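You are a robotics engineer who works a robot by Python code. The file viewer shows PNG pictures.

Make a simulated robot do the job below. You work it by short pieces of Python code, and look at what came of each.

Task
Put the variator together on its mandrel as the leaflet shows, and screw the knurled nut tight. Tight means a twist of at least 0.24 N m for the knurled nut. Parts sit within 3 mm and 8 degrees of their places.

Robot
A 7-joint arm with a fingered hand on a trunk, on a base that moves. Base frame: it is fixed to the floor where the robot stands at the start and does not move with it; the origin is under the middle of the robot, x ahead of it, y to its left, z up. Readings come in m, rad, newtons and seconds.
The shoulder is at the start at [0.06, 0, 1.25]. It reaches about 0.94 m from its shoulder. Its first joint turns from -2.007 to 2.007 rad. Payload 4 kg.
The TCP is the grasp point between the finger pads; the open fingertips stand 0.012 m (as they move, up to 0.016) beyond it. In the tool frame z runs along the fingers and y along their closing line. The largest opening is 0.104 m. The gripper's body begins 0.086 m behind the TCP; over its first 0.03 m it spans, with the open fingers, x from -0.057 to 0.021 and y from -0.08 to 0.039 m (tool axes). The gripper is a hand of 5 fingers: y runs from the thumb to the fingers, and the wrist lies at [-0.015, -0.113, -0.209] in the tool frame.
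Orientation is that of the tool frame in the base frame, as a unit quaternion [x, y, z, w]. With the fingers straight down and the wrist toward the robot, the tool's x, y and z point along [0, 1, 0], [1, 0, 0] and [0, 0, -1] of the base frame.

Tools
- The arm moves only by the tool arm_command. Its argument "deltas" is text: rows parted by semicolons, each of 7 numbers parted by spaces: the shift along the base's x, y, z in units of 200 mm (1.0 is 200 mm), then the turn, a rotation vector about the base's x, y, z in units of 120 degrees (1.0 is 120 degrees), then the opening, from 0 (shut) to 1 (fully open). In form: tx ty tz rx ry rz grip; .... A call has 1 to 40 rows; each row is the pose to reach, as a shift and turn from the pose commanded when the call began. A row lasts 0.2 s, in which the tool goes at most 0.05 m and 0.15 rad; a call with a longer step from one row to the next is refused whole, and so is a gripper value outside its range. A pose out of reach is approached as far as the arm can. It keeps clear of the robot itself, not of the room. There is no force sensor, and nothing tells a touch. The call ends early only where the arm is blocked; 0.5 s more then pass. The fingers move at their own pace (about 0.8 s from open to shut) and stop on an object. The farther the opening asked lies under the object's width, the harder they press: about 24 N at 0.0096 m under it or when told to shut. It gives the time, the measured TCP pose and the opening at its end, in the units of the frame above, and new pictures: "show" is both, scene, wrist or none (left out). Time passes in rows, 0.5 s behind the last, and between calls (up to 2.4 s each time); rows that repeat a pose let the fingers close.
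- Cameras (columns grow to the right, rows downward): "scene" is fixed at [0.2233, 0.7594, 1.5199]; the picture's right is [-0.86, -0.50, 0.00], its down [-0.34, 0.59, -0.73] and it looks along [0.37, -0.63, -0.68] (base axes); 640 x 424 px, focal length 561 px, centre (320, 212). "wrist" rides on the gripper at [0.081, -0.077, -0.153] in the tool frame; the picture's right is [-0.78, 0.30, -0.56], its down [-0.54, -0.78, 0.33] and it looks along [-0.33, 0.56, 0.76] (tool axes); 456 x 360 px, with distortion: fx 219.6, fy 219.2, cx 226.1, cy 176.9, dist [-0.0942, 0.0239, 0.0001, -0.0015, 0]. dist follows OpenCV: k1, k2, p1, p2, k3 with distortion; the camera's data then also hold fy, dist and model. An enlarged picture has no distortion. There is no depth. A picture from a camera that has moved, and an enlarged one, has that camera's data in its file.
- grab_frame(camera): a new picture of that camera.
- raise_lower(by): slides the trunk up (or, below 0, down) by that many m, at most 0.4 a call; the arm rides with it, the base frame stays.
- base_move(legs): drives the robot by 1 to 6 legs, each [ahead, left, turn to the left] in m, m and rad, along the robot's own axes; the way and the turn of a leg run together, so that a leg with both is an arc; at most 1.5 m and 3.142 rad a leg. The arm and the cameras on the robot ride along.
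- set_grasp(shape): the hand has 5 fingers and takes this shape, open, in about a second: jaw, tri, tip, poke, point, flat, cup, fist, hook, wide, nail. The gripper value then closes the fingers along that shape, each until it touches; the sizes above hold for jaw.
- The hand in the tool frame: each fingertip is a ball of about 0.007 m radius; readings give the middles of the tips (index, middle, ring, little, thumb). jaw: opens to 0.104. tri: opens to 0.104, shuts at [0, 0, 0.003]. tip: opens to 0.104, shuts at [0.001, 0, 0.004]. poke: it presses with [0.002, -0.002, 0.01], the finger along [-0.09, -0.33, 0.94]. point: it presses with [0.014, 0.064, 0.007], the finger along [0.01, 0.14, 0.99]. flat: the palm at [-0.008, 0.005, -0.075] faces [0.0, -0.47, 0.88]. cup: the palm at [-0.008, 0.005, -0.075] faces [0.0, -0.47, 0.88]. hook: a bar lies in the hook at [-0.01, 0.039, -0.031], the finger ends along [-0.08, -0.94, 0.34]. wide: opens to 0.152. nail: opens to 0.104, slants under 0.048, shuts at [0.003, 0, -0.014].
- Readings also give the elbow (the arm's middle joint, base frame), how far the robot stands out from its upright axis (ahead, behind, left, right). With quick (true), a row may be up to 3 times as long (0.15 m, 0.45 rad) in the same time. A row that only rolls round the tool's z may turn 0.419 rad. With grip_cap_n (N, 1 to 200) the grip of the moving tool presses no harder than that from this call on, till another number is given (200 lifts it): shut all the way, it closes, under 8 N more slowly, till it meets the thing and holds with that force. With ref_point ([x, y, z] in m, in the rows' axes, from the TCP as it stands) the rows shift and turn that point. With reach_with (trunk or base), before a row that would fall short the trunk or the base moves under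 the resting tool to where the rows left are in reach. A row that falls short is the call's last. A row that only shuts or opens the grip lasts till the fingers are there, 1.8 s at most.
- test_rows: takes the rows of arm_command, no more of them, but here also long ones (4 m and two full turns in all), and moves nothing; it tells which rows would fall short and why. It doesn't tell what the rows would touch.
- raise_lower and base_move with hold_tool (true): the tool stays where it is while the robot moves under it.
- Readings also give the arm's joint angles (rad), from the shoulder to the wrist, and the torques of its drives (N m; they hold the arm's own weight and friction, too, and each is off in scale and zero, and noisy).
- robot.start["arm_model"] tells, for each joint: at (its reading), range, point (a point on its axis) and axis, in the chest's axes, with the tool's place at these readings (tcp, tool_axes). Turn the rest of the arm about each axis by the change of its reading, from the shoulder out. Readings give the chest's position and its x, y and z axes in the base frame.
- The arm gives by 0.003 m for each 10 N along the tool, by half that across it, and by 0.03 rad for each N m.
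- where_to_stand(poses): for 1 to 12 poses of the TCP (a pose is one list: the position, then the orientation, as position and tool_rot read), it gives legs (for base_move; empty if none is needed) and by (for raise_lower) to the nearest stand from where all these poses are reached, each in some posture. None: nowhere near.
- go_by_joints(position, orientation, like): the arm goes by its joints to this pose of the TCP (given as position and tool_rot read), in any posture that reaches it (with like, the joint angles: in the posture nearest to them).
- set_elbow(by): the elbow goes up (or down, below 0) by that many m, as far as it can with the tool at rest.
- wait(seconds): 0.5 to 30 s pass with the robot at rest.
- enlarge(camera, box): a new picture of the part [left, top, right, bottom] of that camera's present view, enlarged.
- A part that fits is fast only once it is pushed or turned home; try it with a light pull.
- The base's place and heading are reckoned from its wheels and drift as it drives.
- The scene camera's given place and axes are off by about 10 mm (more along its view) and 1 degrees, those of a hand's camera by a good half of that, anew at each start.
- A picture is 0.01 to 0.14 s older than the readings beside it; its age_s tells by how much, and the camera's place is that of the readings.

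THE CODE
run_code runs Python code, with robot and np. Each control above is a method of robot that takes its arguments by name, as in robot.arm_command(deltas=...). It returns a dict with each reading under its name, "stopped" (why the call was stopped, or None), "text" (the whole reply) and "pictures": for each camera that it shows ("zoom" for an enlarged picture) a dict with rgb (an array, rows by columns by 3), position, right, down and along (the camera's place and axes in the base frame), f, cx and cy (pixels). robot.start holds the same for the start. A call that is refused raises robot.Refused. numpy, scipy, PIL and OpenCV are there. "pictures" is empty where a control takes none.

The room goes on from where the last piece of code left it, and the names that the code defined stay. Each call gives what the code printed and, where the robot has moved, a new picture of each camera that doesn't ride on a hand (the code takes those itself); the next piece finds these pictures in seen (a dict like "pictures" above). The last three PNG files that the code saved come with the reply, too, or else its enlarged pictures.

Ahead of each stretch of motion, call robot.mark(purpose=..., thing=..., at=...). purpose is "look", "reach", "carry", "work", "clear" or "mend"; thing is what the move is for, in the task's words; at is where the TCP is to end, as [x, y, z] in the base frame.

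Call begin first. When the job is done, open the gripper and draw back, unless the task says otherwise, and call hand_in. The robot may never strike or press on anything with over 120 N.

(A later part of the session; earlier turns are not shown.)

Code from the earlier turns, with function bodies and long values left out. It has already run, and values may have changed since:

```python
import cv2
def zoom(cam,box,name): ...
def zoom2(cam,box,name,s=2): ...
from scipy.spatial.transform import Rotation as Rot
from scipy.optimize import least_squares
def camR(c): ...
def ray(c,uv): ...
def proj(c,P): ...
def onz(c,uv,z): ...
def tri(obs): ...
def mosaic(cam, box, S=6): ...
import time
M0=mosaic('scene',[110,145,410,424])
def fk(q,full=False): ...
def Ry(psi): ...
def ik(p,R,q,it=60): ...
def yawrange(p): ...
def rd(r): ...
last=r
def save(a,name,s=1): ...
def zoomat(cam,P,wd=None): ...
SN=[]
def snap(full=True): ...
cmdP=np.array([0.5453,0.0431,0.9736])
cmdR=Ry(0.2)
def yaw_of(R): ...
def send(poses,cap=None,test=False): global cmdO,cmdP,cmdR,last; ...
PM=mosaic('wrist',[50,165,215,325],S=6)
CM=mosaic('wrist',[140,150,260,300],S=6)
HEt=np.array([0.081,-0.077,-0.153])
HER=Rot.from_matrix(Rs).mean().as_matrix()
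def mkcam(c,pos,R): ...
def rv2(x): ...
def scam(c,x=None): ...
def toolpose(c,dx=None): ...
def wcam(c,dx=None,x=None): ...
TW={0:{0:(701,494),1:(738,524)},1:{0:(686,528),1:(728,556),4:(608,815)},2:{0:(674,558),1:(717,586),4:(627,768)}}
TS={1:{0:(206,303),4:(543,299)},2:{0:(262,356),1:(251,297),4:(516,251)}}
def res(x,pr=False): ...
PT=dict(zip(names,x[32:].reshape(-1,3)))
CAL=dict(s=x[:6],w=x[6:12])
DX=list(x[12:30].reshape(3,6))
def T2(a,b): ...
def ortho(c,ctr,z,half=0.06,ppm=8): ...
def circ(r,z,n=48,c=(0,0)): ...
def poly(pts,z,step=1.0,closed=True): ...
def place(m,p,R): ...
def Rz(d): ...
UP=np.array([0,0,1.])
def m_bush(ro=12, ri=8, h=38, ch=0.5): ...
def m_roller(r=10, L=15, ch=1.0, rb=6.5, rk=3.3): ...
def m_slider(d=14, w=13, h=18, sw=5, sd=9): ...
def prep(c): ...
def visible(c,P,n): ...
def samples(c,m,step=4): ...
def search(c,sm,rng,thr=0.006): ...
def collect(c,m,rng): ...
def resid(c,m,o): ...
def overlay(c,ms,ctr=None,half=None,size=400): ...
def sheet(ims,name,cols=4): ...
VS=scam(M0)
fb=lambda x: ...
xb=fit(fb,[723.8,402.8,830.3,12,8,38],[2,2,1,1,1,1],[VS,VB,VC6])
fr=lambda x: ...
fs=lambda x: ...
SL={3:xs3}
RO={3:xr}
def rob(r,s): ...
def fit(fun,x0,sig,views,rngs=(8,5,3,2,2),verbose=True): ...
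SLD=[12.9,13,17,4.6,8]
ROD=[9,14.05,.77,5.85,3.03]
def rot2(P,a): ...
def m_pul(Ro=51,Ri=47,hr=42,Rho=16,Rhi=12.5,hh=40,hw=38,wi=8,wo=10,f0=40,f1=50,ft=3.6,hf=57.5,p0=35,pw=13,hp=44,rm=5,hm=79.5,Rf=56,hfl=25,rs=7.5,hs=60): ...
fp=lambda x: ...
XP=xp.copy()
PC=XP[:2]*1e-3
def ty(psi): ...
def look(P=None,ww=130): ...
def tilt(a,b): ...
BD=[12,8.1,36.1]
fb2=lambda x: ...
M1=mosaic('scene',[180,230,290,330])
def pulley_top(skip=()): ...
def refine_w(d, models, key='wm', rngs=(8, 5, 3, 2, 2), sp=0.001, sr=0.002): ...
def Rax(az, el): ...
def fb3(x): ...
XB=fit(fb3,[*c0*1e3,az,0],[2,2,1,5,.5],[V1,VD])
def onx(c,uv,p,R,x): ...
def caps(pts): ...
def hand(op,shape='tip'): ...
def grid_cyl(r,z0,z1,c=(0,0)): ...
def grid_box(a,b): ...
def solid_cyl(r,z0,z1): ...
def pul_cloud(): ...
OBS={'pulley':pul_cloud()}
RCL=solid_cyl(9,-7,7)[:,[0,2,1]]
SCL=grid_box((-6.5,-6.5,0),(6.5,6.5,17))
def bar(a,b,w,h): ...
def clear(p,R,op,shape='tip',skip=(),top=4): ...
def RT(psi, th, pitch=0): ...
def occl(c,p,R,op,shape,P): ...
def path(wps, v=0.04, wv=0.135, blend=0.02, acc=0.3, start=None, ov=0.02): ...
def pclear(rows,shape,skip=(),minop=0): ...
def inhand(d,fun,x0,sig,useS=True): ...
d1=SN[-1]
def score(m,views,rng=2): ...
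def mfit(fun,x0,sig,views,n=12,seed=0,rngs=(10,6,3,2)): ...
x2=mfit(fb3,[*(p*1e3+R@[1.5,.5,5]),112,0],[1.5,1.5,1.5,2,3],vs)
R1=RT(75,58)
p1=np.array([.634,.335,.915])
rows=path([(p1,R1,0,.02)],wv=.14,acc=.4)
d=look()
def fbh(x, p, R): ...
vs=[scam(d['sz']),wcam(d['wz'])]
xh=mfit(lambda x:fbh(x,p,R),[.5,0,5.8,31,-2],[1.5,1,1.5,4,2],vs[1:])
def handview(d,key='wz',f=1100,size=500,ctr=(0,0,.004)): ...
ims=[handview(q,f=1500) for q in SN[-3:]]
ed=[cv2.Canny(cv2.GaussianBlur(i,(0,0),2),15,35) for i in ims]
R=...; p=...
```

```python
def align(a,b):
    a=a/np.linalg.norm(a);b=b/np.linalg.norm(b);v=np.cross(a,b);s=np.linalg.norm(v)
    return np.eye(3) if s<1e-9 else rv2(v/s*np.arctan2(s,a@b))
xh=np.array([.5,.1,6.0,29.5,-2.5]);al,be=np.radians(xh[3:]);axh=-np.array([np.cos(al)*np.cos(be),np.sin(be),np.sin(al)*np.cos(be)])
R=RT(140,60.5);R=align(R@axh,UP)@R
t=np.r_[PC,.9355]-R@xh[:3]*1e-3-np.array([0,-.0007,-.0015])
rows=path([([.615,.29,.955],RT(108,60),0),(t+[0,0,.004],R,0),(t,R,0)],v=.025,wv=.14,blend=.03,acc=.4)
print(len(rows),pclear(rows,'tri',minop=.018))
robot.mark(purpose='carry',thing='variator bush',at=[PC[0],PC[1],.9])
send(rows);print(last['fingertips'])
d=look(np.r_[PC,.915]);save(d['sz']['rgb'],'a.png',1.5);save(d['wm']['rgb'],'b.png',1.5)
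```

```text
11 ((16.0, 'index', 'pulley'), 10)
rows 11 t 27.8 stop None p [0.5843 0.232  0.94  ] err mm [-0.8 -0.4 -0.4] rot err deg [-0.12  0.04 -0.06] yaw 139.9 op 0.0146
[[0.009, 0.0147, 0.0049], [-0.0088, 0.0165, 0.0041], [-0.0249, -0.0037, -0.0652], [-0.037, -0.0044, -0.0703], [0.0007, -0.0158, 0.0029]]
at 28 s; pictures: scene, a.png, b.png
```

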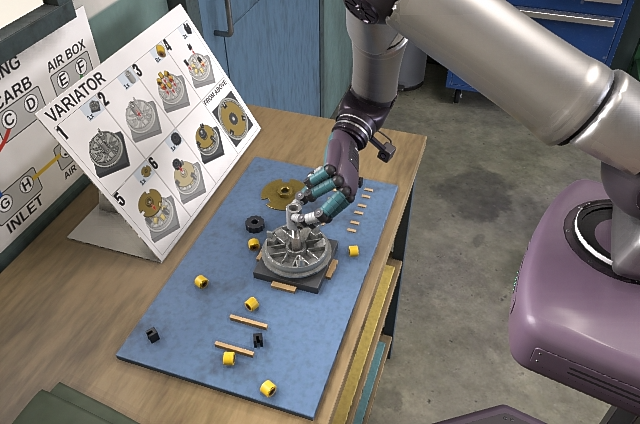

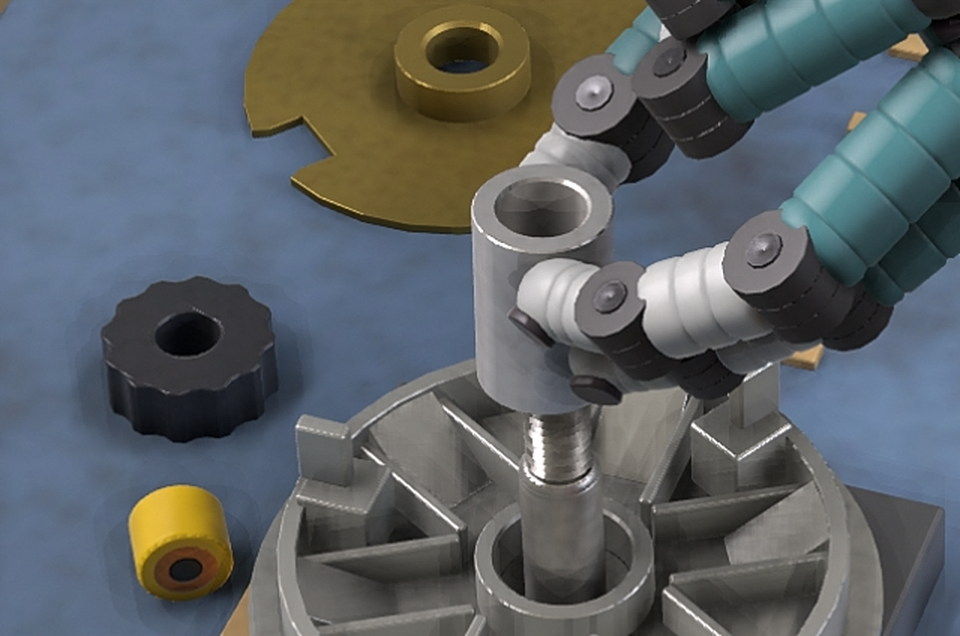

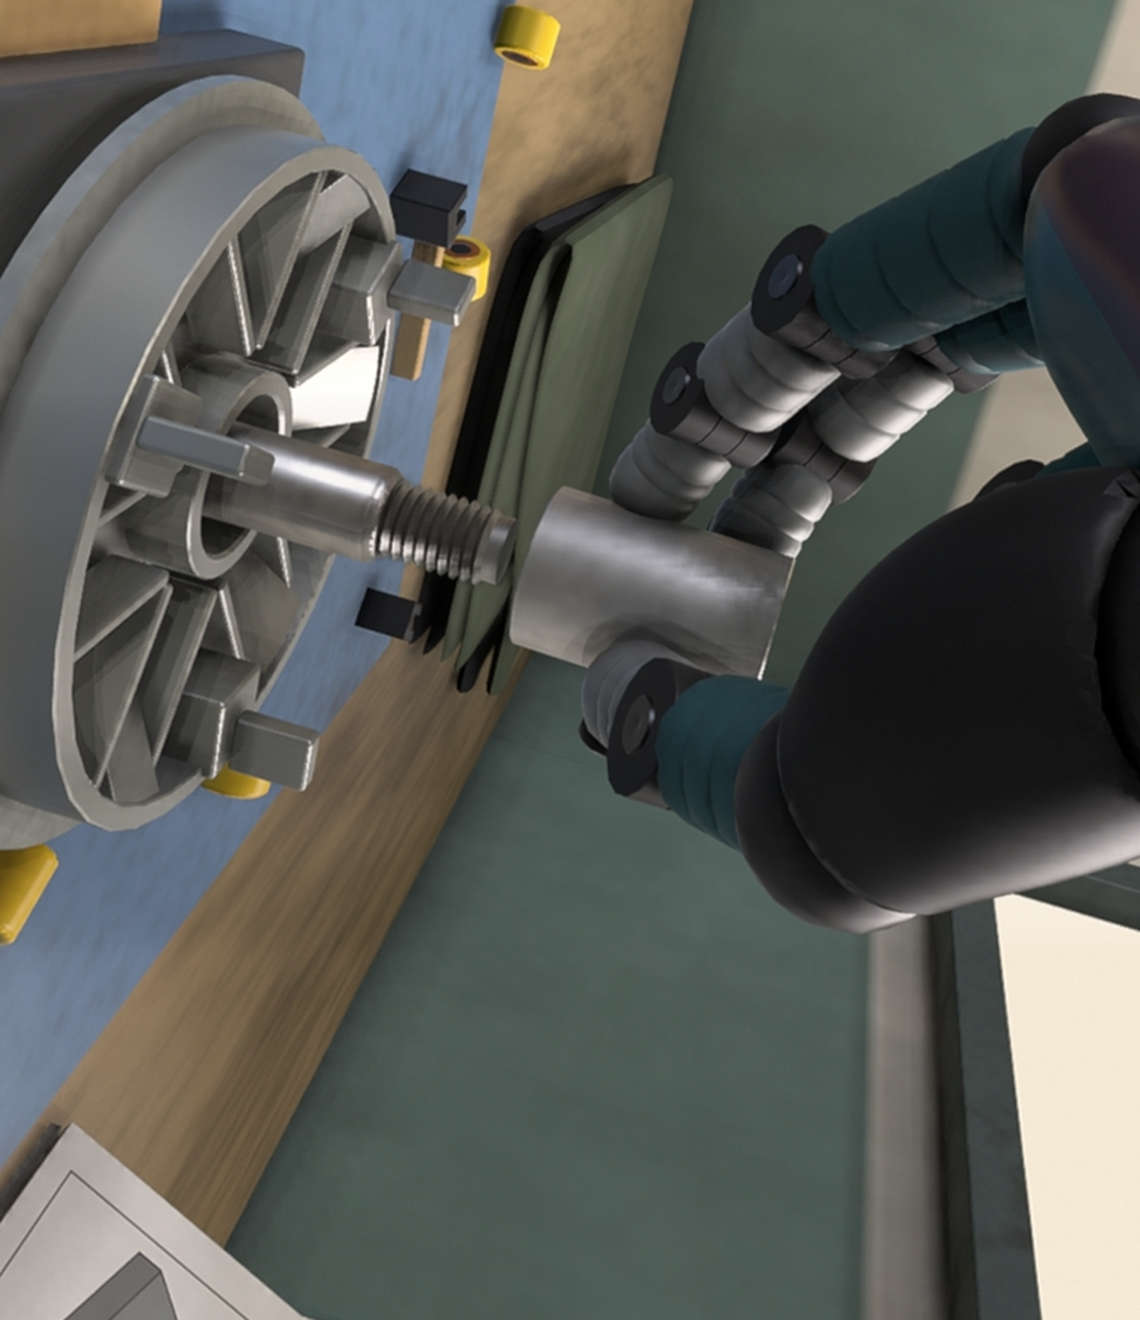

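```python
PO=XP[:3]*1e-3
def pul_extra():
    ms=[place(dict(hull=np.r_[circ(7.5,44),circ(7.5,62.5)],curves=[]),PO,np.eye(3))]
    for k in range(3): ms.append(place(dict(hull=rot2([(x,y,z) for x in(40.6,49.9) for y in(-1.6,1.6) for z in(44,57.3)],120*k),curves=[]),PO,Rz(XP[3])))
    return ms
ms=[pulley_top()]+pul_extra()+[fr(np.r_[RO[6][:4],ROD]),fs(np.r_[SL[2][:4],SLD]),fs(np.r_[SL[3][:4],SLD])]
refine_w(d,ms,rngs=(8,6,4,3,2))
cw=wcam(d['wm'],d['dx']);vs=[scam(d['sz']),wcam(d['wz'],d['dx'])]
x=mfit(fb2,[*PC*1e3,917.5,0,0],[1.5,1.5,1.5,2,2],vs,n=8);print(x,'offset',x[:2]-PC*1e3)
sheet([overlay(c,[fb2(x),ms[1]],size=700,ctr=np.r_[PC,.92],half=150) for c in vs]+[overlay(cw,ms,ctr=np.r_[PC,.88],half=300,size=700)],'a.png',3)
```

```text
dx mm [ 0.68  0.68 -1.07] deg [-0.12 -0.04 -0.14] res [0.89, 0.85, 0.34, 0.44, 0.47, 0.65, 0.91, 0.49] tcp [0.5846 0.2331 0.9388] tcp-cmd mm [-0.49  0.77 -1.58] rot [-0.36 -0.16 -0.13]
   score 0.58
[588.3363 237.8141 916.918    3.9284   1.2224] offset [0.2478 2.1853]
at 28 s; pictures: none, as the robot has not moved
```

View /workdir/runs/start0/a.png

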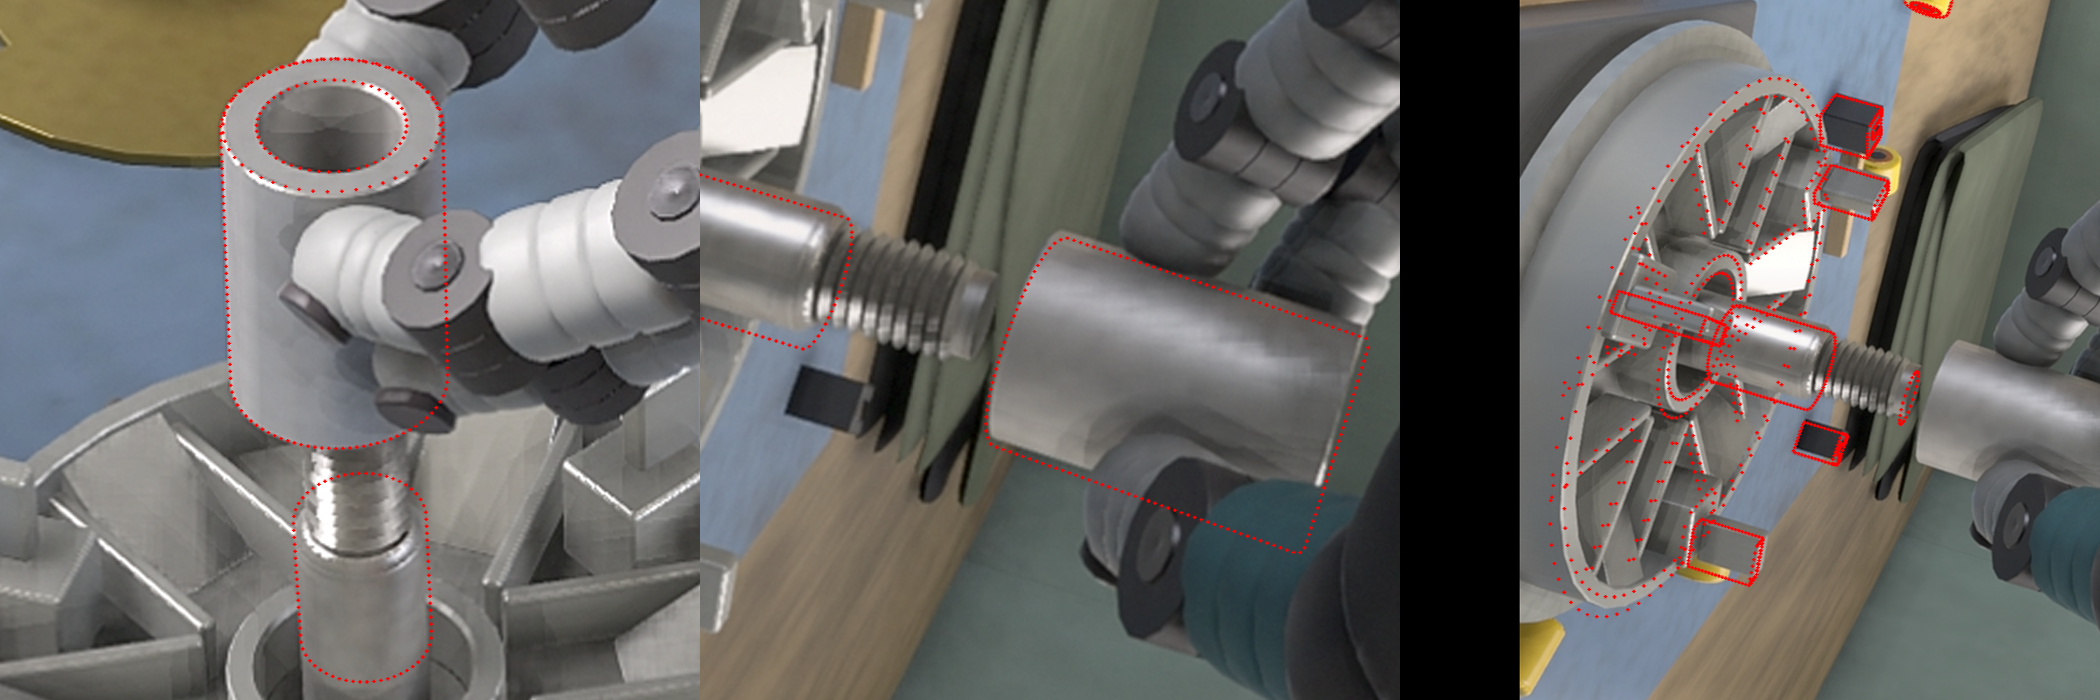

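```python
def pnp_w(d,P,uv,key='wm',sp=.003,sr=.004):
    sg=np.r_[[sp]*3,[sr]*3]
    f=lambda y:np.r_[(proj(wcam(d[key],y*sg),P)-uv).ravel()/1.5,y]
    s=least_squares(f,np.zeros(6));print(s.fun[:-6].round(1),s.x*sg);return s.x*sg
dE=SN[-1]
fin=lambda k:PO+rot2([45.2,0,57.2],XP[3]+120*k)*1e-3
dE['dx']=pnp_w(dE,[PO+[0,0,.0802],fin(2),fin(1),fin(0),RO[6][:3]*1e-3],(np.array([(508,551),(257,464),(464,299),(310,760),(527,37)])+.5)/1.5-.5)
for i in range(3):SN[i]['dx']=DX[i]
def m_base(h=15,a=55): 
    return dict(hull=None,curves=[(c,UP) for c in poly([(-a,-a),(a,-a),(a,a),(-a,a)],h,12)])
def m_strip(l=15,w=6,h=2): return dict(hull=np.array([(x,y,z) for x in(-l/2,l/2) for y in(-w/2,w/2) for z in(-h,0)]),curves=[])
def m_circs(L): return dict(hull=None,curves=[(circ(r,z),UP) for r,z in L])
# parameter blocks: name -> (start, sigma)
BL={'s':(CAL['s'].copy(),None),'w':(CAL['w'].copy(),None),'pul':(XP.copy(),np.r_[3,3,3,1,[0]*22]),'pd':(np.array([42.16,39,37.94,57.17,44.03,80.2,50.87,47.52]),np.full(8,.5))}
for k in RO:BL['r%d'%k]=(RO[k][:4].copy(),np.array([3,3,3,3.]))
for k in SL:BL['s%d'%k]=(SL[k][:4].copy(),np.array([3,3,3,3.]))
BL['b0']=(xb[:3].copy(),np.full(3,3.));BL['b1']=(XB[:4].copy(),np.full(4,3.));BL['nut']=(PT['nut']*1e3,np.full(3,3.));BL['boss']=(PT['boss']*1e3,np.full(3,3.))
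for n in'fn':
    for i in range(6):BL['t'+n+str(i)]=(PT[n+str(i)]*1e3,np.full(3,3.))
def pulx(B):
    x=B['pul'].copy();x[[6,9,10,16,19,21,4,5]]=B['pd'];return x
def mk(n,B):
    if n in('pul','rim'):
        m=fp(pulx(B));return dict(hull=None,curves=[c for i,c in enumerate(m['curves']) if (i not in(5,6) if n=='pul' else i in(0,1))])
    if n=='shaft':return place(dict(hull=np.r_[circ(7.45,44),circ(7.45,62)],curves=[]),B['pul'][:3]*1e-3,np.eye(3))
    if n[:3]=='fin':return place(dict(hull=rot2([(x,y,z) for x in(40.6,49.9) for y in(-1.6,1.6) for z in(44,B['pd'][3])],120*int(n[3])),curves=[]),B['pul'][:3]*1e-3,Rz(B['pul'][3]))
    if n[0]=='r':return fr(np.r_[B[n],ROD])
    if n[0]=='s':return fs(np.r_[B[n],SLD])
    if n[0]=='t':return place(m_strip(),B[n]*1e-3,Rz(11.4))
    if n=='b0':return fb(np.r_[B[n],BD])
    if n=='b1':return fb3(np.r_[B[n],0])
    if n=='nut':return place(m_circs([(6.1,0)]),B[n]*1e-3,np.eye(3))
    if n=='boss':return place(m_circs([(7.6,0),(12.8,0)]),B[n]*1e-3,np.eye(3))
ST=['t%s%d'%(n,i) for n in'fn' for i in range(6)]
VW=[('S',M0,['pul','r1','r2','r3','r4','r5','r6','s1','s2','s3','b0','nut']+ST),('S',M1,['b1']),
 (0,SN[0]['wm'],['pul','r2','s1','nut']+ST),(1,SN[1]['wm'],['r2','r3','r4','s3','b0','nut']+ST[:6]),(1,PM,['pul','r1']),
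 (2,SN[2]['wm'],['r4','r5']),(2,CM,['r3','s3','b0']),(3,SN[3]['wz'],['b0']),(4,SN[4]['wm'],['pul','r2','r3','r4','b1','tf5','tf4']),(5,SN[5]['wm'],['r4']),
 (8,SN[8]['wm'],['rim','shaft','fin0','fin1','fin2','r6','s2','s3'])]
print(len(SN))
for i in sorted({v[0] for v in VW if v[0]!='S'}):BL['d%d'%i]=(np.array(SN[i].get('dx',np.zeros(6))),None)
def joint(rngs=(4,3,2)):
    keys=list(BL);B={k:BL[k][0].copy() for k in keys};sg={}
    for k in keys: sg[k]=BL[k][1] if BL[k][1] is not None else (np.r_[[.012]*3,[.017]*3] if k=='s' else np.r_[[.006]*3,[.01]*3] if k=='w' else np.r_[[.0007]*3,[.0015]*3])
    idx={};n=0
    for k in keys:
        fr_=np.where(sg[k]>0)[0];idx[k]=(fr_,np.arange(n,n+len(fr_)));n+=len(fr_)
    cam=lambda i,c,B:scam(c,B['s']) if i=='S' else wcam(c,B['d%d'%i],B['w'])
    def dep(i,nm): return (['s'] if i=='S' else['w','d%d'%i])+(['pul','pd'] if nm in('pul','rim','shaft') or nm[:3]=='fin' else[nm])
    def tipres(B):
        out=[]
        for T,nm in((TW,'w'),(TS,'s')):
            for k,ob in T.items():
                p,R=toolpose(SN[k]['w'],B['d%d'%k]);c=wcam(SN[k]['wm'],B['d%d'%k],B['w']) if nm=='w' else scam(SN[k]['sz'],B['s'])
                out.append((proj(c,SN[k]['st']['tips'][list(ob)]@R.T+p)-np.array(list(ob.values()))).ravel()/3.5)
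        return np.concatenate(out)
    def flat(B):
        z=np.array([B[k][2]-(9 if k[0]=='r' else 2 if k[0]=='t' else 12 if k=='b1' else 0) for k in keys if (k[0] in'rstb' and len(k)>1 and k!='boss')]);return (z-z.mean())/.4
    def pri(B):
        out=[]
        for k in keys:
            f=idx[k][0];mu=np.zeros(6) if BL[k][1] is None else BL[k][0]
            if k[0]=='d':
                i=int(k[1:]);mu=np.r_[(SN[i]['st']['p']-toolpose(SN[i]['w'])[0])/2,0,0,0]
            out.append((B[k]-mu)[f]/sg[k][f])
        return np.concatenate(out)
    for rng in rngs:
        terms=[]
        for i,c,nms in VW:
            prep(c)
            for nm in nms:
                o=collect(cam(i,c,B),mk(nm,B),rng)
                if o and len(o['hN'])+len(o['idx'])>5:
                    w=min(1,np.sqrt((80 if nm in('pul','rim') else 20)/(len(o['hN'])+len(o['idx']))))/.5
                    terms.append((dep(i,nm),lambda B,i=i,c=c,nm=nm,o=o,w=w:w*rob(resid(cam(i,c,B),mk(nm,B),o),max(.6,rng/4)),(i,nm,w)))
        terms+=[(['s','w','d0','d1','d2'],tipres,None),(keys,flat,None),(keys,pri,None)]
        for it in range(4):
            H=np.zeros((n,n));g=np.zeros(n);cost=0
            for ks,f,_ in terms:
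                r=f(B);cost+=r@r;cols=[];J=[]
                for k in ks:
                    for j,cj in zip(*idx[k]):
                        B2=dict(B);B2[k]=B[k].copy();B2[k][j]+=sg[k][j]*1e-3;J.append((f(B2)-r)/1e-3);cols.append(cj)
                J=np.array(J).T;H[np.ix_(cols,cols)]+=J.T@J;g[cols]+=J.T@r
            st=-np.linalg.solve(H,g)
            for k in keys:B[k][idx[k][0]]+=st[idx[k][1]]*sg[k][idx[k][0]]
        print(rng,cost)
    sd=np.sqrt(np.diag(np.linalg.inv(H)))
    print([(t[2][0],t[2][1],round(float(np.median(abs(t[1](B)))/t[2][2]),2)) for t in terms if t[2] and t[2][1][0]!='t'])
    print('tips',(tipres(B)*3.5).round(1))
    for k in keys:
        if k[0]!='t':print(k,B[k][idx[k][0]],sd[idx[k][1]]*sg[k][idx[k][0]])
    return B
t=time.time();B=joint((5,4,3,2));print(time.time()-t)
```

```text
[-1.2 -0.4  0.3 -0.2  1.1  0.3 -0.2  0.5  0.  -0.2] [ 0.002  -0.0008 -0.0012  0.001   0.0017 -0.0008]
9
5 4687.794460064103
4 4088.8831085515235
3 3189.630037328032
2 2731.2135870729726
[('S', 'pul', 0.77), ('S', 'r1', 0.54), ('S', 'r2', 1.01), ('S', 'r3', 0.7), ('S', 'r4', 0.44), ('S', 'r5', 0.67), ('S', 'r6', 0.63), ('S', 's1', 0.39), ('S', 's2', 0.53), ('S', 's3', 0.52), ('S', 'b0', 0.58), ('S', 'nut', 0.55), ('S', 'b1', 0.58), (0, 'pul', 0.56), (0, 'r2', 0.41), (0, 's1', 0.27), (0, 'nut', 0.44), (1, 'r2', 0.32), (1, 'r3', 0.3), (1, 'r4', 0.26), (1, 's3', 0.51), (1, 'b0', 0.5), (1, 'nut', 0.41), (1, 'pul', 0.55), (1, 'r1', 0.41), (2, 'r4', 0.58), (2, 'r5', 0.25), (2, 'r3', 0.35), (2, 's3', 0.69), (2, 'b0', 0.43), (3, 'b0', 0.42), (4, 'pul', 0.59), (4, 'r2', 0.23), (4, 'r3', 0.23), (4, 'r4', 0.27), (4, 'b1', 0.32), (5, 'r4', 0.18), (8, 'rim', 0.41), (8, 'shaft', 0.58), (8, 'fin0', 0.17), (8, 'fin1', 0.3), (8, 'fin2', 0.57), (8, 'r6', 0.48), (8, 's2', 0.49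), (8, 's3', 0.64)]
tips [ 2.9  1.6  1.7 -0.5  2.   3.2 -2.2  2.6  3.3 15.5  0.2  1.   2.2  1.5  2.8 11.7 13.5 -3.2 16.   3.8 10.  -3.8  6.3  1.7 11.9 -5.1]
s [ 0.0488  0.0086  0.0337  0.0127  0.0365 -0.0228] [0.0007 0.0006 0.0006 0.0005 0.0005 0.001 ]
w [-0.0011  0.0085 -0.0046  0.0227  0.0163  0.0172] [0.0003 0.0003 0.0004 0.0009 0.0008 0.0011]
pul [588.6156 239.3919 832.4744  10.0233] [0.2821 0.2735 0.3599 0.0592]
pd [41.8539 39.0792 37.7035 56.8971 44.5041 82.0085 50.8763 47.4031] [0.0428 0.1074 0.0933 0.0604 0.1319 0.1618 0.0328 0.0323]
r3 [696.3934 356.413  838.7627  77.0801] [0.3076 0.2915 0.3811 0.2946]
r1 [668.7619 247.0107 838.5427  42.425 ] [0.3006 0.2854 0.3887 0.3744]
r2 [512.6743 179.8902 842.3675 -55.5334] [0.3018 0.2893 0.394  0.2501]
r4 [600.3494 355.0042 841.8859 -10.8509] [0.2968 0.2729 0.368  0.2263]
r5 [ 574.6458  450.8091  843.7921 -244.2943] [0.3319 0.283  0.3874 0.3163]
r6 [501.8147 460.8985 841.3706  78.5302] [0.3432 0.3075 0.3855 0.5583]
s3 [696.2798 472.3563 830.8128  68.9812] [0.3469 0.2957 0.3689 0.3407]
s1 [584.9073  11.2187 831.4784  95.9324] [0.3958 0.3718 0.4355 0.579 ]
s2 [556.938  403.2905 832.1366 128.1021] [0.3127 0.2919 0.3665 0.5395]
b0 [728.8303 405.4752 829.8449] [0.3241 0.3025 0.3759]
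b1 [638.7718 347.2457 843.5928 109.7129] [0.3039 0.2825 0.3815 0.1711]
nut [696.7018 202.5944 841.2931] [0.3175 0.3017 0.3889]
boss [699.2842  98.7731 842.8866] [3. 3. 3.]
d0 [-0.0029  0.0012  0.0009  0.0002  0.007   0.0028] [0.0003 0.0003 0.0003 0.001  0.0011 0.0008]
d1 [ 0.0014  0.0006  0.0008  0.0048  0.0013 -0.0007] [0.0003 0.0003 0.0003 0.0008 0.0009 0.0007]
d2 [ 0.0041  0.0012  0.0009  0.0033 -0.0016  0.0003] [0.0003 0.0003 0.0003 0.0012 0.0013 0.0008]
d3 [ 0.0032 -0.0007  0.0012 -0.     -0.     -0.0001] [0.0004 0.0003 0.0005 0.0015 0.0015 0.0015]
d4 [ 0.0021  0.0008  0.0011  0.012   0.     -0.0013] [0.0003 0.0003 0.0003 0.0009 0.001  0.0008]
d5 [ 0.0012  0.0021  0.0004  0.0003 -0.     -0.0005] [0.0003 0.0003 0.0005 0.0015 0.0015 0.0015]
d8 [ 0.0037  0.0007  0.0008  0.0069 -0.01    0.007 ] [0.0004 0.0004 0.0004 0.001  0.001  0.0009]
20.84924817085266
at 28 s; pictures: none, as the robot has not moved
```

```python
def joint(rngs=(4,3,2),quiet=False):
    keys=list(BL);B={k:BL[k][0].copy() for k in keys};sg={}
    for k in keys: sg[k]=BL[k][1] if BL[k][1] is not None else (np.r_[[.012]*3,[.017]*3] if k=='s' else np.r_[[.006]*3,[.01]*3] if k=='w' else np.r_[[.0006]*3,[.0012]*3])
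    idx={};n=0
    for k in keys:
        fr_=np.where(sg[k]>0)[0];idx[k]=(fr_,np.arange(n,n+len(fr_)));n+=len(fr_)
    cam=lambda i,c,B:scam(c,B['s']) if i=='S' else wcam(c,B['d%d'%i],B['w'])
    def dep(i,nm): return (['s'] if i=='S' else['w','d%d'%i])+(['pul','pd'] if nm in('pul','rim','shaft') or nm[:3]=='fin' else[nm])
    def tipres(B):
        out=[]
        for T,nm in((TW,'w'),(TS,'s')):
            for k,ob in T.items():
                p,R=toolpose(SN[k]['w'],B['d%d'%k]);c=wcam(SN[k]['wm'],B['d%d'%k],B['w']) if nm=='w' else scam(SN[k]['sz'],B['s'])
                out.append((proj(c,SN[k]['st']['tips'][list(ob)]@R.T+p)-np.array(list(ob.values()))).ravel()/3.5)
        return np.concatenate(out)
    def flat(B):
        z=np.array([B[k][2]-(9 if k[0]=='r' else 2 if k[0]=='t' else 12 if k=='b1' else 0) for k in keys if (k[0] in'rstb' and len(k)>1 and k!='boss')]);return (z-z.mean())/.4
    def pri(B):
        out=[]
        for k in keys:
            f=idx[k][0];mu=np.zeros(6) if BL[k][1] is None else BL[k][0]
            if k[0]=='d':
                i=int(k[1:]);mu=np.r_[(SN[i]['st']['p']-toolpose(SN[i]['w'])[0])/2,0,0,0]
            out.append((B[k]-mu)[f]/sg[k][f])
        return np.concatenate(out)
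    for rng in rngs:
        terms=[]
        for i,c,nms in VW:
            prep(c)
            for nm in nms:
                o=collect(cam(i,c,B),mk(nm,B),rng)
                if o and len(o['hN'])+len(o['idx'])>5:
                    w=min(1,np.sqrt((80 if nm in('pul','rim') else 20)/(len(o['hN'])+len(o['idx']))))/.5
                    terms.append((dep(i,nm),lambda B,i=i,c=c,nm=nm,o=o:resid(cam(i,c,B),mk(nm,B),o),(i,nm,w)))
        terms+=[(['s','w','d0','d1','d2'],tipres,None),(keys,flat,None),(keys,pri,None)]
        for it in range(3):
            H=np.zeros((n,n));g=np.zeros(n);cost=0
            for ks,f,inf in terms:
                r=f(B);wt=np.ones(len(r)) if inf is None else inf[2]/np.sqrt(1+(r/max(.7,rng/3))**2);cost+=(wt*r)@(wt*r);cols=[];J=[]
                for k in ks:
                    for j,cj in zip(*idx[k]):
                        B2=dict(B);B2[k]=B[k].copy();B2[k][j]+=sg[k][j]*1e-4;J.append((f(B2)-r)/1e-4*wt);cols.append(cj)
                J=np.array(J).T;H[np.ix_(cols,cols)]+=J.T@J;g[cols]+=J.T@(r*wt)
            st=-np.linalg.solve(H,g)
            for k in keys:B[k][idx[k][0]]+=st[idx[k][1]]*sg[k][idx[k][0]]
            print(round(cost),end=' ')
    sd=np.sqrt(np.diag(np.linalg.inv(H)))
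    print([(t[2][0],t[2][1],round(float(np.median(abs(t[1](B)))),2)) for t in terms if t[2] and t[2][1][0]!='t'])
    print('tips',(tipres(B)*3.5).round(1))
    for k in keys:
        if k[0]!='t':print(k,B[k][idx[k][0]],sd[idx[k][1]]*sg[k][idx[k][0]])
    return B
B=joint((4,3,2,2))
```

```text
3612 2754 2704 1839 1784 1778 1099 1080 1077 1082 1081 1077 [('S', 'pul', 0.32), ('S', 'r1', 0.24), ('S', 'r2', 0.26), ('S', 'r3', 0.25), ('S', 'r4', 0.23), ('S', 'r5', 0.23), ('S', 'r6', 0.03), ('S', 's1', 0.27), ('S', 's2', 0.26), ('S', 's3', 0.27), ('S', 'b0', 0.37), ('S', 'nut', 0.26), ('S', 'b1', 0.28), (0, 'pul', 0.51), (0, 'r2', 0.44), (0, 's1', 0.26), (0, 'nut', 0.42), (1, 'r2', 0.25), (1, 'r3', 0.25), (1, 'r4', 0.23), (1, 's3', 0.27), (1, 'b0', 0.27), (1, 'nut', 0.21), (1, 'pul', 0.51), (1, 'r1', 0.25), (2, 'r4', 0.25), (2, 'r5', 0.24), (2, 'r3', 0.24), (2, 's3', 0.27), (2, 'b0', 0.28), (3, 'b0', 0.41), (4, 'pul', 0.59), (4, 'r2', 0.07), (4, 'r3', 0.25), (4, 'r4', 0.25), (4, 'b1', 0.24), (5, 'r4', 0.22), (8, 'rim', 0.46), (8, 'shaft', 0.69), (8, 'fin0', 0.27), (8, 'fin1', 0.26), (8, 'fin2', 0.57), (8, 'r6', 0.52), (8, 's2', 0.53), (8, 's3', 0.49)]
tips [ 3.3 -0.1  0.9 -1.4  2.4  0.1 -3.   0.3  2.   4.7  0.7 -3.4  1.4 -1.8  1.8  2.  -1.1 -3.4  3.4 -0.5 -2.8 -0.5 -4.2  6.4  2.7 -1.4]
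s [ 0.0097  0.0042  0.002  -0.0035 -0.0086 -0.0023] [0.0008 0.0006 0.0006 0.0005 0.0006 0.001 ]
w [-0.0006  0.0013 -0.0025  0.0008  0.0005 -0.0045] [0.0003 0.0003 0.0003 0.0007 0.0007 0.001 ]
pul [587.3427 236.1935 832.081   11.4496] [0.2722 0.2714 0.3416 0.0554]
pd [41.9705 38.7628 37.7475 57.0088 43.694  80.1369 50.945  47.4613] [0.0406 0.0777 0.0679 0.0537 0.101  0.1033 0.0271 0.0258]
r3 [692.1362 354.3934 841.1353  78.8389] [0.295  0.2847 0.3539 0.2307]
r1 [667.5956 245.0528 840.8855  42.9714] [0.2813 0.2791 0.3563 0.3224]
r2 [513.8765 174.8632 841.1934 -54.3521] [0.2865 0.2876 0.3526 0.202 ]
r4 [597.0971 351.0955 841.1514 -10.2932] [0.2875 0.2736 0.3461 0.1885]
r5 [ 569.0586  445.6137  841.3155 -242.72  ] [0.3264 0.2844 0.3586 0.2462]
r6 [495.2886 456.7747 841.1243  78.6003] [0.3378 0.3074 0.3611 0.3485]
s3 [689.5057 469.2252 832.2223  68.9922] [0.3395 0.2917 0.351  0.2185]
s1 [590.3082   7.6366 832.1569  97.8567] [0.3728 0.3514 0.4055 0.4897]
s2 [551.4017 399.9253 832.0437 127.2276] [0.3096 0.2871 0.3488 0.3557]
b0 [722.7232 403.5976 832.2826] [0.314  0.2943 0.3543]
b1 [635.2831 344.2542 844.063  111.1661] [0.2928 0.2786 0.3549 0.1396]
nut [696.1539 201.2471 845.2782] [0.2926 0.2907 0.3594]
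boss [699.2842  98.7731 842.8866] [3. 3. 3.]
d0 [ 0.     -0.0003  0.0004 -0.0006  0.0022  0.0019] [0.0003 0.0003 0.0003 0.0008 0.0008 0.0006]
d1 [ 0.0003  0.0002  0.0002 -0.0011  0.0003 -0.0002] [0.0002 0.0002 0.0002 0.0006 0.0007 0.0006]
d2 [-0.001   0.0008  0.0004  0.0001  0.0001  0.0005] [0.0003 0.0002 0.0003 0.0009 0.001  0.0006]
d3 [ 0.0002 -0.0003  0.      0.0001  0.0002  0.    ] [0.0003 0.0003 0.0004 0.0012 0.0012 0.0012]
d4 [ 0.0004 -0.0001 -0.0007 -0.0005  0.0007  0.0005] [0.0002 0.0002 0.0002 0.0007 0.0008 0.0006]
d5 [-0.0004  0.0002  0.0002  0.0001  0.     -0.0001] [0.0003 0.0003 0.0004 0.0012 0.0012 0.0012]
d8 [ 0.001  -0.0009 -0.0002  0.0021  0.0037  0.0019] [0.0004 0.0004 0.0003 0.0008 0.0008 0.0007]
at 28 s; pictures: none, as the robot has not moved
```

```python
def adopt(B):
    global XP,PO,PC,VS
    CAL['s']=B['s'].copy();CAL['w']=B['w'].copy();XP=pulx(B);PO=XP[:3]*1e-3;PC=PO[:2].copy()
    for k in RO:RO[k]=B['r%d'%k].copy()
    for k in SL:SL[k]=B['s%d'%k].copy()
    for k in B:
        if k[0]=='d':SN[int(k[1:])]['dx']=B[k].copy()
    VS=scam(M0);OBS['pulley']=pul_cloud()
    for k,x in RO.items():OBS['r%d'%k]=rot2(RCL,x[3])+x[:3]
    for k,x in SL.items():OBS['s%d'%k]=rot2(SCL,x[3])+x[:3]
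adopt(B);ZM=.83215
d=SN[8];vs=[scam(d['sz']),wcam(d['wm'],d['dx'])]
x=mfit(fb2,[*PC*1e3,917.5,0,0],[1.5,1.5,1.5,2,2],vs,n=10);print(x,'offset',x[:2]-PC*1e3)
sh=mk('shaft',B)
sheet([overlay(c,[fb2(x),sh],size=700,ctr=np.r_[PC,.92],half=150) for c in vs],'a2.png',2)
p,R=toolpose(d['w'],d['dx']);print(p,(p-cmdP)*1e3)
```

```text
score 0.70
[588.1432 237.6888 917.1863   3.3423   0.7267] offset [0.8005 1.4953]
[0.5849 0.2316 0.9397] [-0.2029 -0.7608 -0.7038]
at 28 s; pictures: a2.png
```

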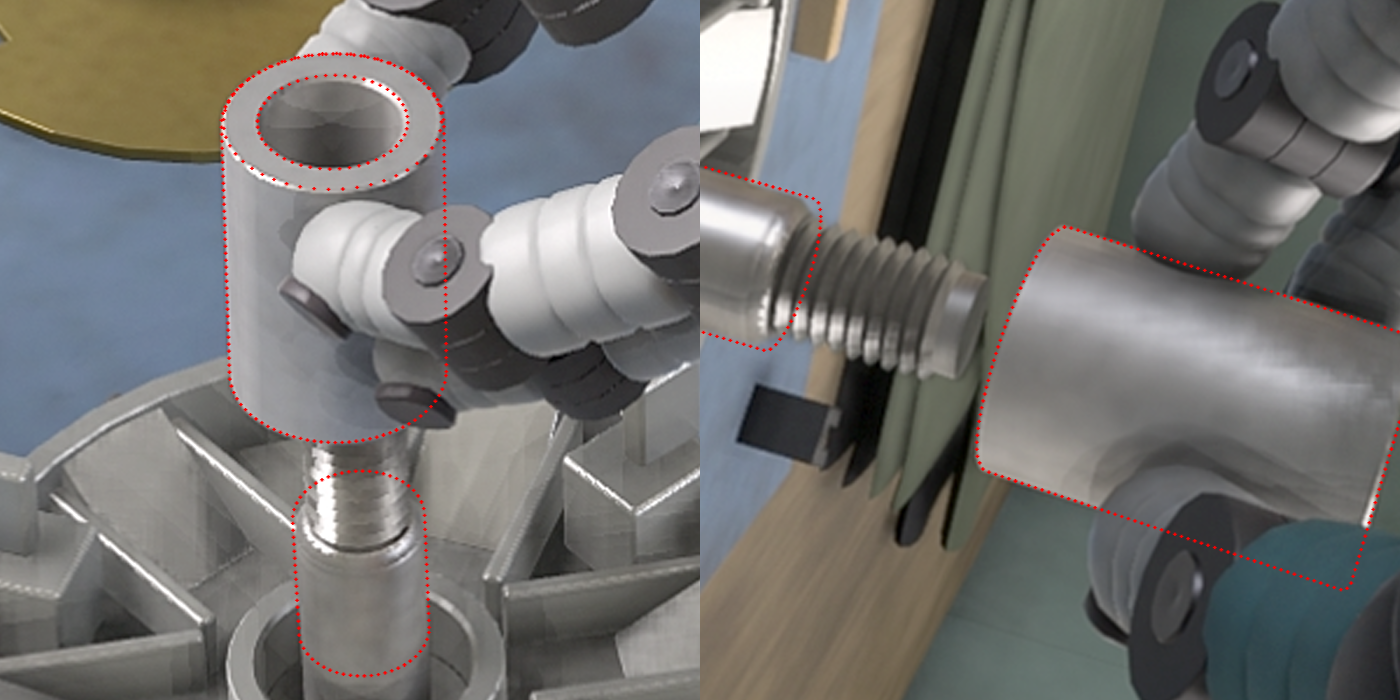

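```python
def correct(ref,Rc,dp):
    # commanded pose after turning by Rc about the point ref and shifting by dp
    return ref+Rc@(cmdP-ref)+dp,Rc@cmdR
ref=x[:3]*1e-3;Rc=tilt(x[3],x[4]).T
p1,R1=correct(ref,Rc,np.r_[PC-ref[:2],0])
end=p1+[0,0,.8705-ref[2]]
print(end,clear(end,R1,.016,'tri'),clear(end,R1,.036,'tri'))
rows=path([(p1+[0,0,-.003],R1,0,.004),(end,R1,0,.007)],blend=.002,wv=.04)
robot.mark(purpose='carry',thing='variator bush',at=end.tolist())
send(rows);print(last['fingertips'],last['joint torques'])
d=look(np.r_[PC,.89]);save(d['sz']['rgb'],'a.png',1.5);save(d['wz']['rgb'],'b.png',2)
```

```text
[0.584  0.2322 0.8939] [(0.5, 'thumb', 'pulley'), (1.6, 'middle', 'pulley'), (1.8, 'index', 'pulley'), (25.3, 'ring', 'pulley')] [(7.4, 'index', 'pulley'), (10.4, 'thumb', 'pulley'), (11.0, 'middle', 'pulley'), (25.3, 'ring', 'pulley')]
rows 11 t 30.5 stop None p [0.5829 0.2321 0.8927] err mm [-1.1 -0.1 -1.2] rot err deg [0.24 0.11 0.08] yaw 140.0 op 0.0144
[[0.0089, 0.0142, 0.0038], [-0.008, 0.0162, 0.0046], [-0.0249, -0.0037, -0.0652], [-0.037, -0.0044, -0.0703], [0.0002, -0.0162, 0.003]] [0.58, -23.35, -1.46, -2.09, 0.22, -1.49, 0.04]
at 30 s; pictures: scene, a.png, b.png
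```

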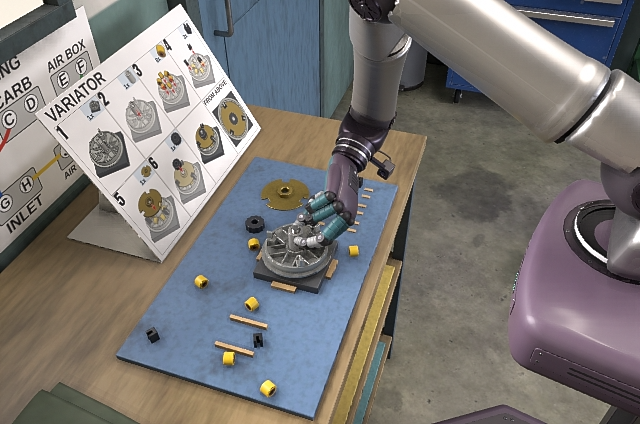

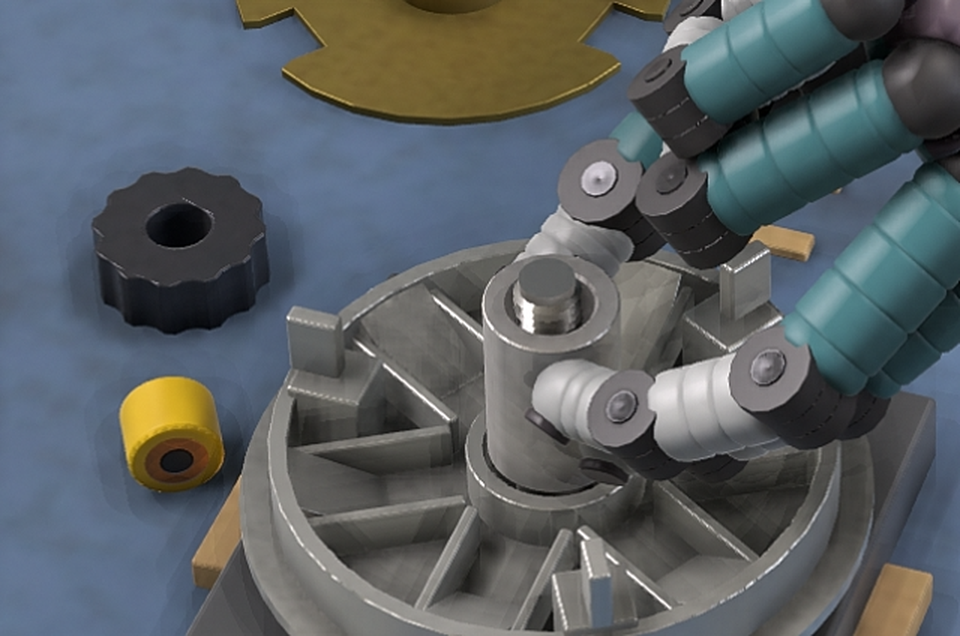

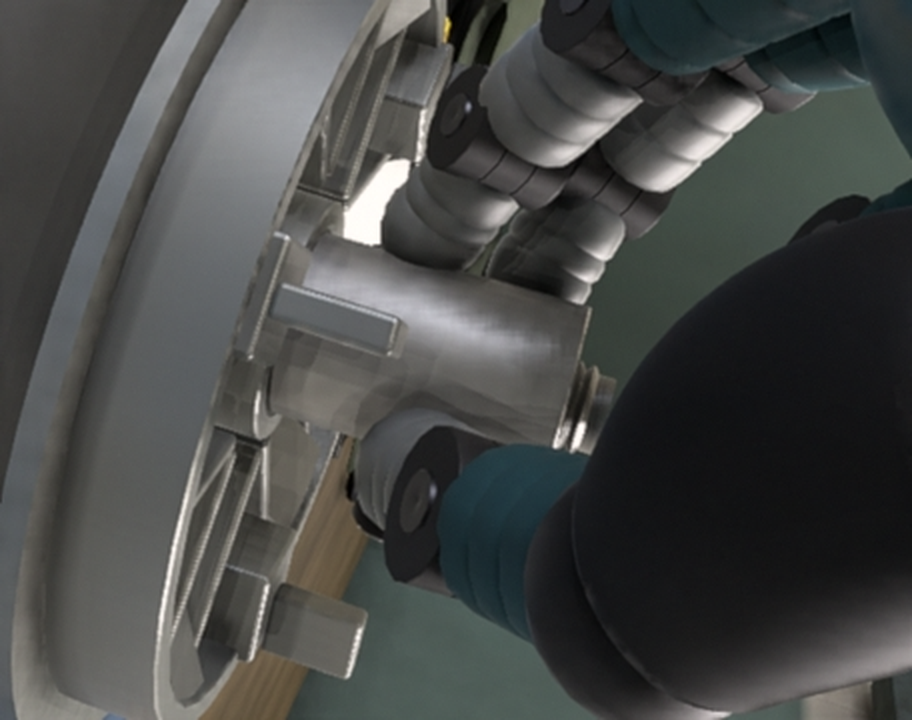

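```python
def steps(rows,o0,changes):
    # openings change in single steps: changes = {row index: opening}
    out=[];o=o0
    for i,(p,R,_) in enumerate(rows):
        o=changes.get(i,changes.get(i-len(rows),o));out.append((p,R,o))
    return out
OBS['bush']=solid_cyl(12,30,51)+XP[:3]
def rpsi(k,near=20): 
    a=RO[k][3]+90;return (a-near+90)%180-90+near
psi=rpsi(4,80);pa=np.r_[RO[4][:2]*1e-3,.92]
rel=[(cmdP,cmdR,.036),(cmdP,cmdR,.036)]
rows=path([(cmdP+[0,0,.05],RT(135,52),.036,.02),(pa,psi,.036)],start=(cmdP,cmdR,.036),blend=.03,wv=.14,acc=.4)
print(len(rows),pclear(rows,'tri'))
robot.mark(purpose='clear',thing='variator bush',at=(cmdP+[0,0,.05]).tolist())
send(rel+rows)
robot.mark(purpose='reach',thing='variator roller',at=[*(RO[4][:2]*1e-3),.848])
last=robot.set_grasp(shape='tip');cmdO=.104;print(last['text'])
d=look();Z=zoomat('scene',PO+[0,0,.05]);save(Z['rgb'],'a.png',1.5);save(d['sz']['rgb'],'b.png',1.5);save(d['wm']['rgb'],'c.png')
```

```text
14 ((9.6, 'index', 'bush'), 0)
rows 16 t 35.0 stop None p [0.5955 0.3502 0.9186] err mm [-1.6 -0.9 -1.4] rot err deg [-0.09  0.24 -0.03] yaw 79.7 op 0.0342
time_s: 35.9
position: [0.5954, 0.3504, 0.9187]
tool_rot: [0.09, 0.996, -0.001, -0.002]
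opening: 0.0987
shape: tip
fingertips: [[0.0033, 0.0582, 0.0029], [-0.0086, -0.0028, -0.0432], [-0.0249, -0.0071, -0.0549], [-0.0354, -0.009, -0.0622], [0.0002, -0.0593, 0.002]]
joint angles: [-0.616, 0.885, -0.675, 1.789, -1.656, -1.093, 0.836]
joint torques: [0.21, -22.96, -2.13, -4.14, 0.47, -0.8, 0.01]
elbow: [0.3769, 0.345, 1.3835]
trunk travel left (down, up): [-0.74, 0.25]
robot x, y, heading: [0.097, 0.1855, 0.004]
stands out: [0.567, 0.276, 0.276, 0.276]
chest position: [0.0973, 0.1894, 1.1599]
chest axes: [[1.0, 0.0029, -0.0016], [-0.0029, 1.0, -0.0013], [0.0016, 0.0013, 1.0]]
at 36 s; pictures: scene, a.png, b.png, c.png
```

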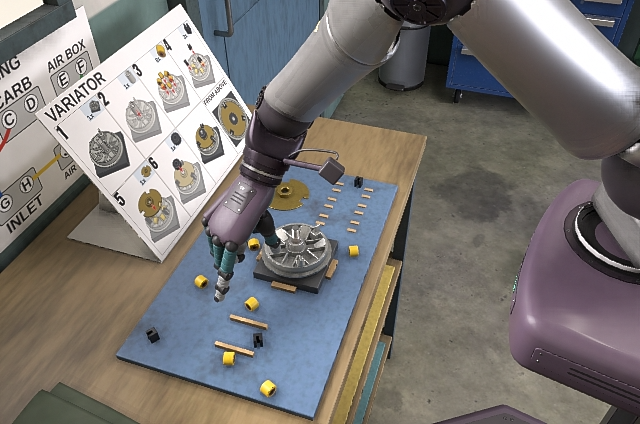

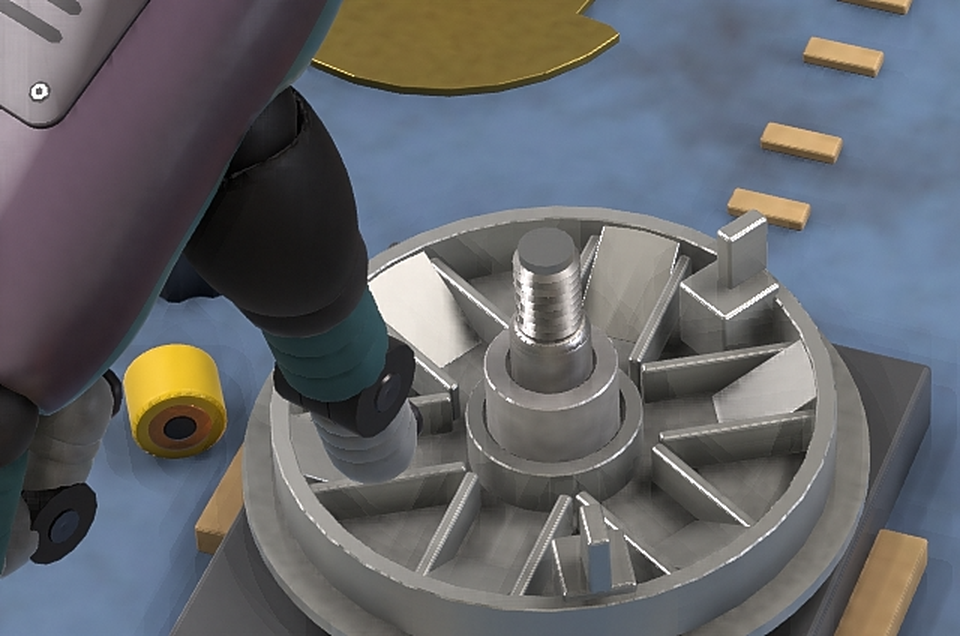

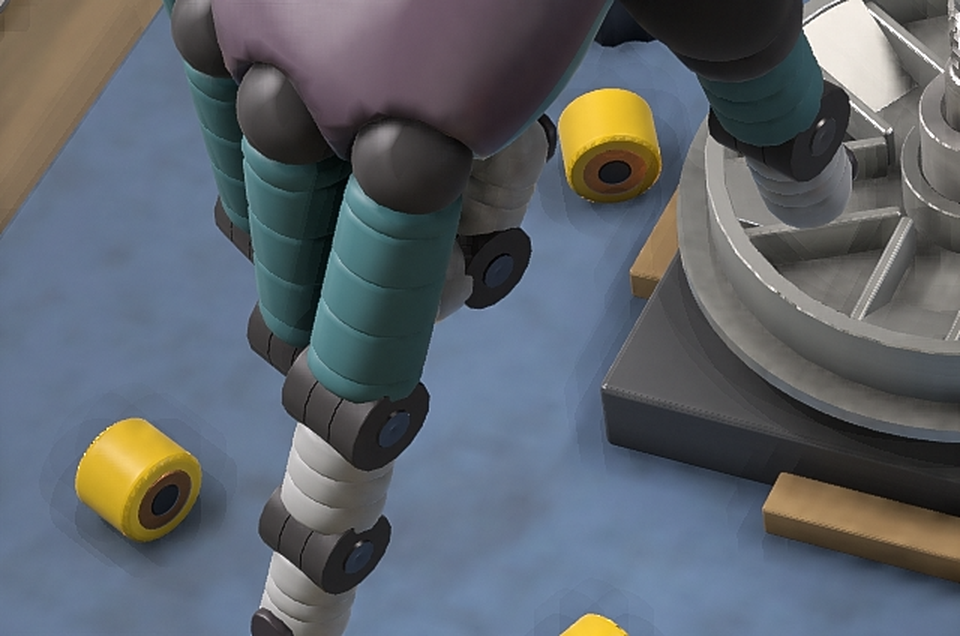

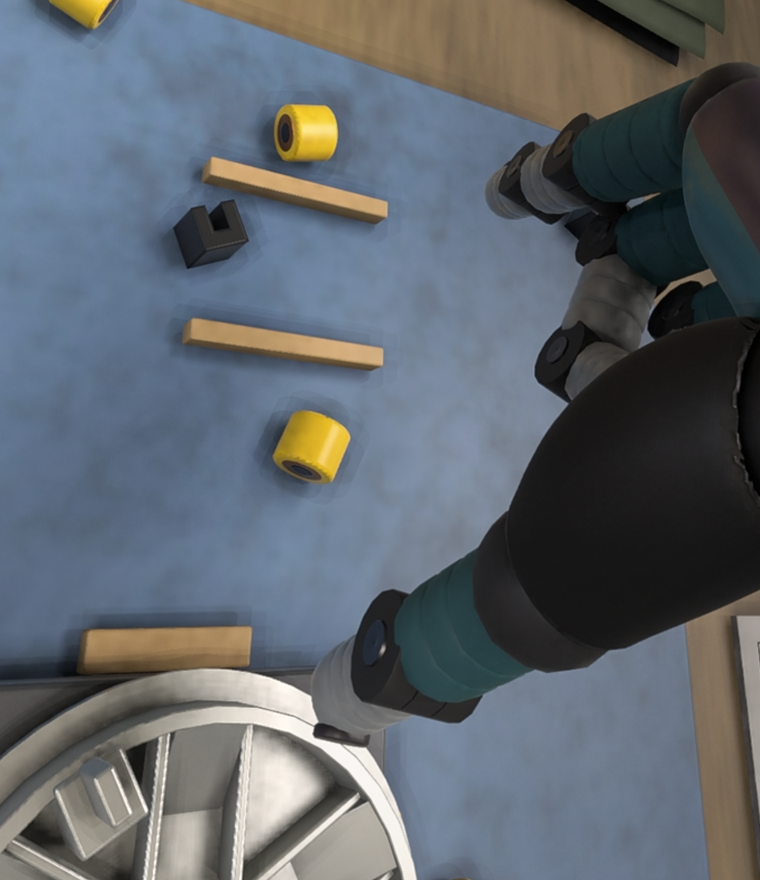

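```python
prep(Z);f=lambda x:place(m_circs([(11.75,0),(8.1,0)]),np.r_[PC,x[0]*1e-3],np.eye(3))
for z0 in(881,883,885):
    x=fit(f,[z0],[3],[scam(Z)],verbose=False);print('bush top h',x-XP[2],score(f(x),[scam(Z)]))
def refine_w(d,models,key='wm',rngs=(8,5,3,2,2),sp=.001,sr=.0015):
    c0=d[key];prep(c0);y=np.zeros(6);sg=np.r_[[sp]*3,[sr]*3]
    for rng in rngs:
        c=wcam(c0,y*sg);ob=[collect(c,m,rng) for m in models]
        def f(y):
            c=wcam(c0,y*sg);return np.concatenate([rob(resid(c,m,o),max(.6,rng/4)) for m,o in zip(models,ob) if o]+[y*2])
        y=least_squares(f,y,max_nfev=20).x
    d['dx']=y*sg;c=wcam(c0,d['dx'])
    p,R=toolpose(d['w'],d['dx']);d['p'],d['R']=p,R
    print('dx mm',(d['dx'][:3]*1e3).round(2),'deg',np.degrees(d['dx'][3:]).round(2),'res',[round(float(np.median(abs(resid(c,m,o)))),2) for m,o in zip(models,ob) if o and len(o['hN'])+len(o['idx'])],'tcp',p,'tcp-cmd mm',((p-d['cmd'][0])*1e3).round(2),'rot',np.degrees(Rot.from_matrix(R@d['cmd'][1].T).as_rotvec()).round(2))
MR=lambda k:fr(np.r_[RO[k][:4],ROD]);MS=lambda k:fs(np.r_[SL[k][:4],SLD])
refine_w(d,[pulley_top(),MR(4),MR(5),MS(2)])
P,e=tri([(scam(d['sz']),np.array([497,270])/1.5),(wcam(d['wm'],d['dx']),(558,350))]);print('middle DIP',(P-d['p'])@d['R']*1e3,e)
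```

```text
bush top h [51.4672] 0.6468571185941706
bush top h [51.4945] 0.6430706496887713
bush top h [51.494] 0.6430706496887729
dx mm [-0.68 -1.08 -0.79] deg [-0.01 -0.03  0.1 ] res [0.51, 0.24, 0.27, 0.69] tcp [0.5958 0.3503 0.9185] tcp-cmd mm [-1.29 -0.82 -1.51] rot [-0.11  0.17  0.05]
middle DIP [ -3.0978   6.3093 -27.5039] [np.float64(5.72795186108209e-05), np.float64(5.72795186109355e-05)]
at 36 s; pictures: none, as the robot has not moved
```

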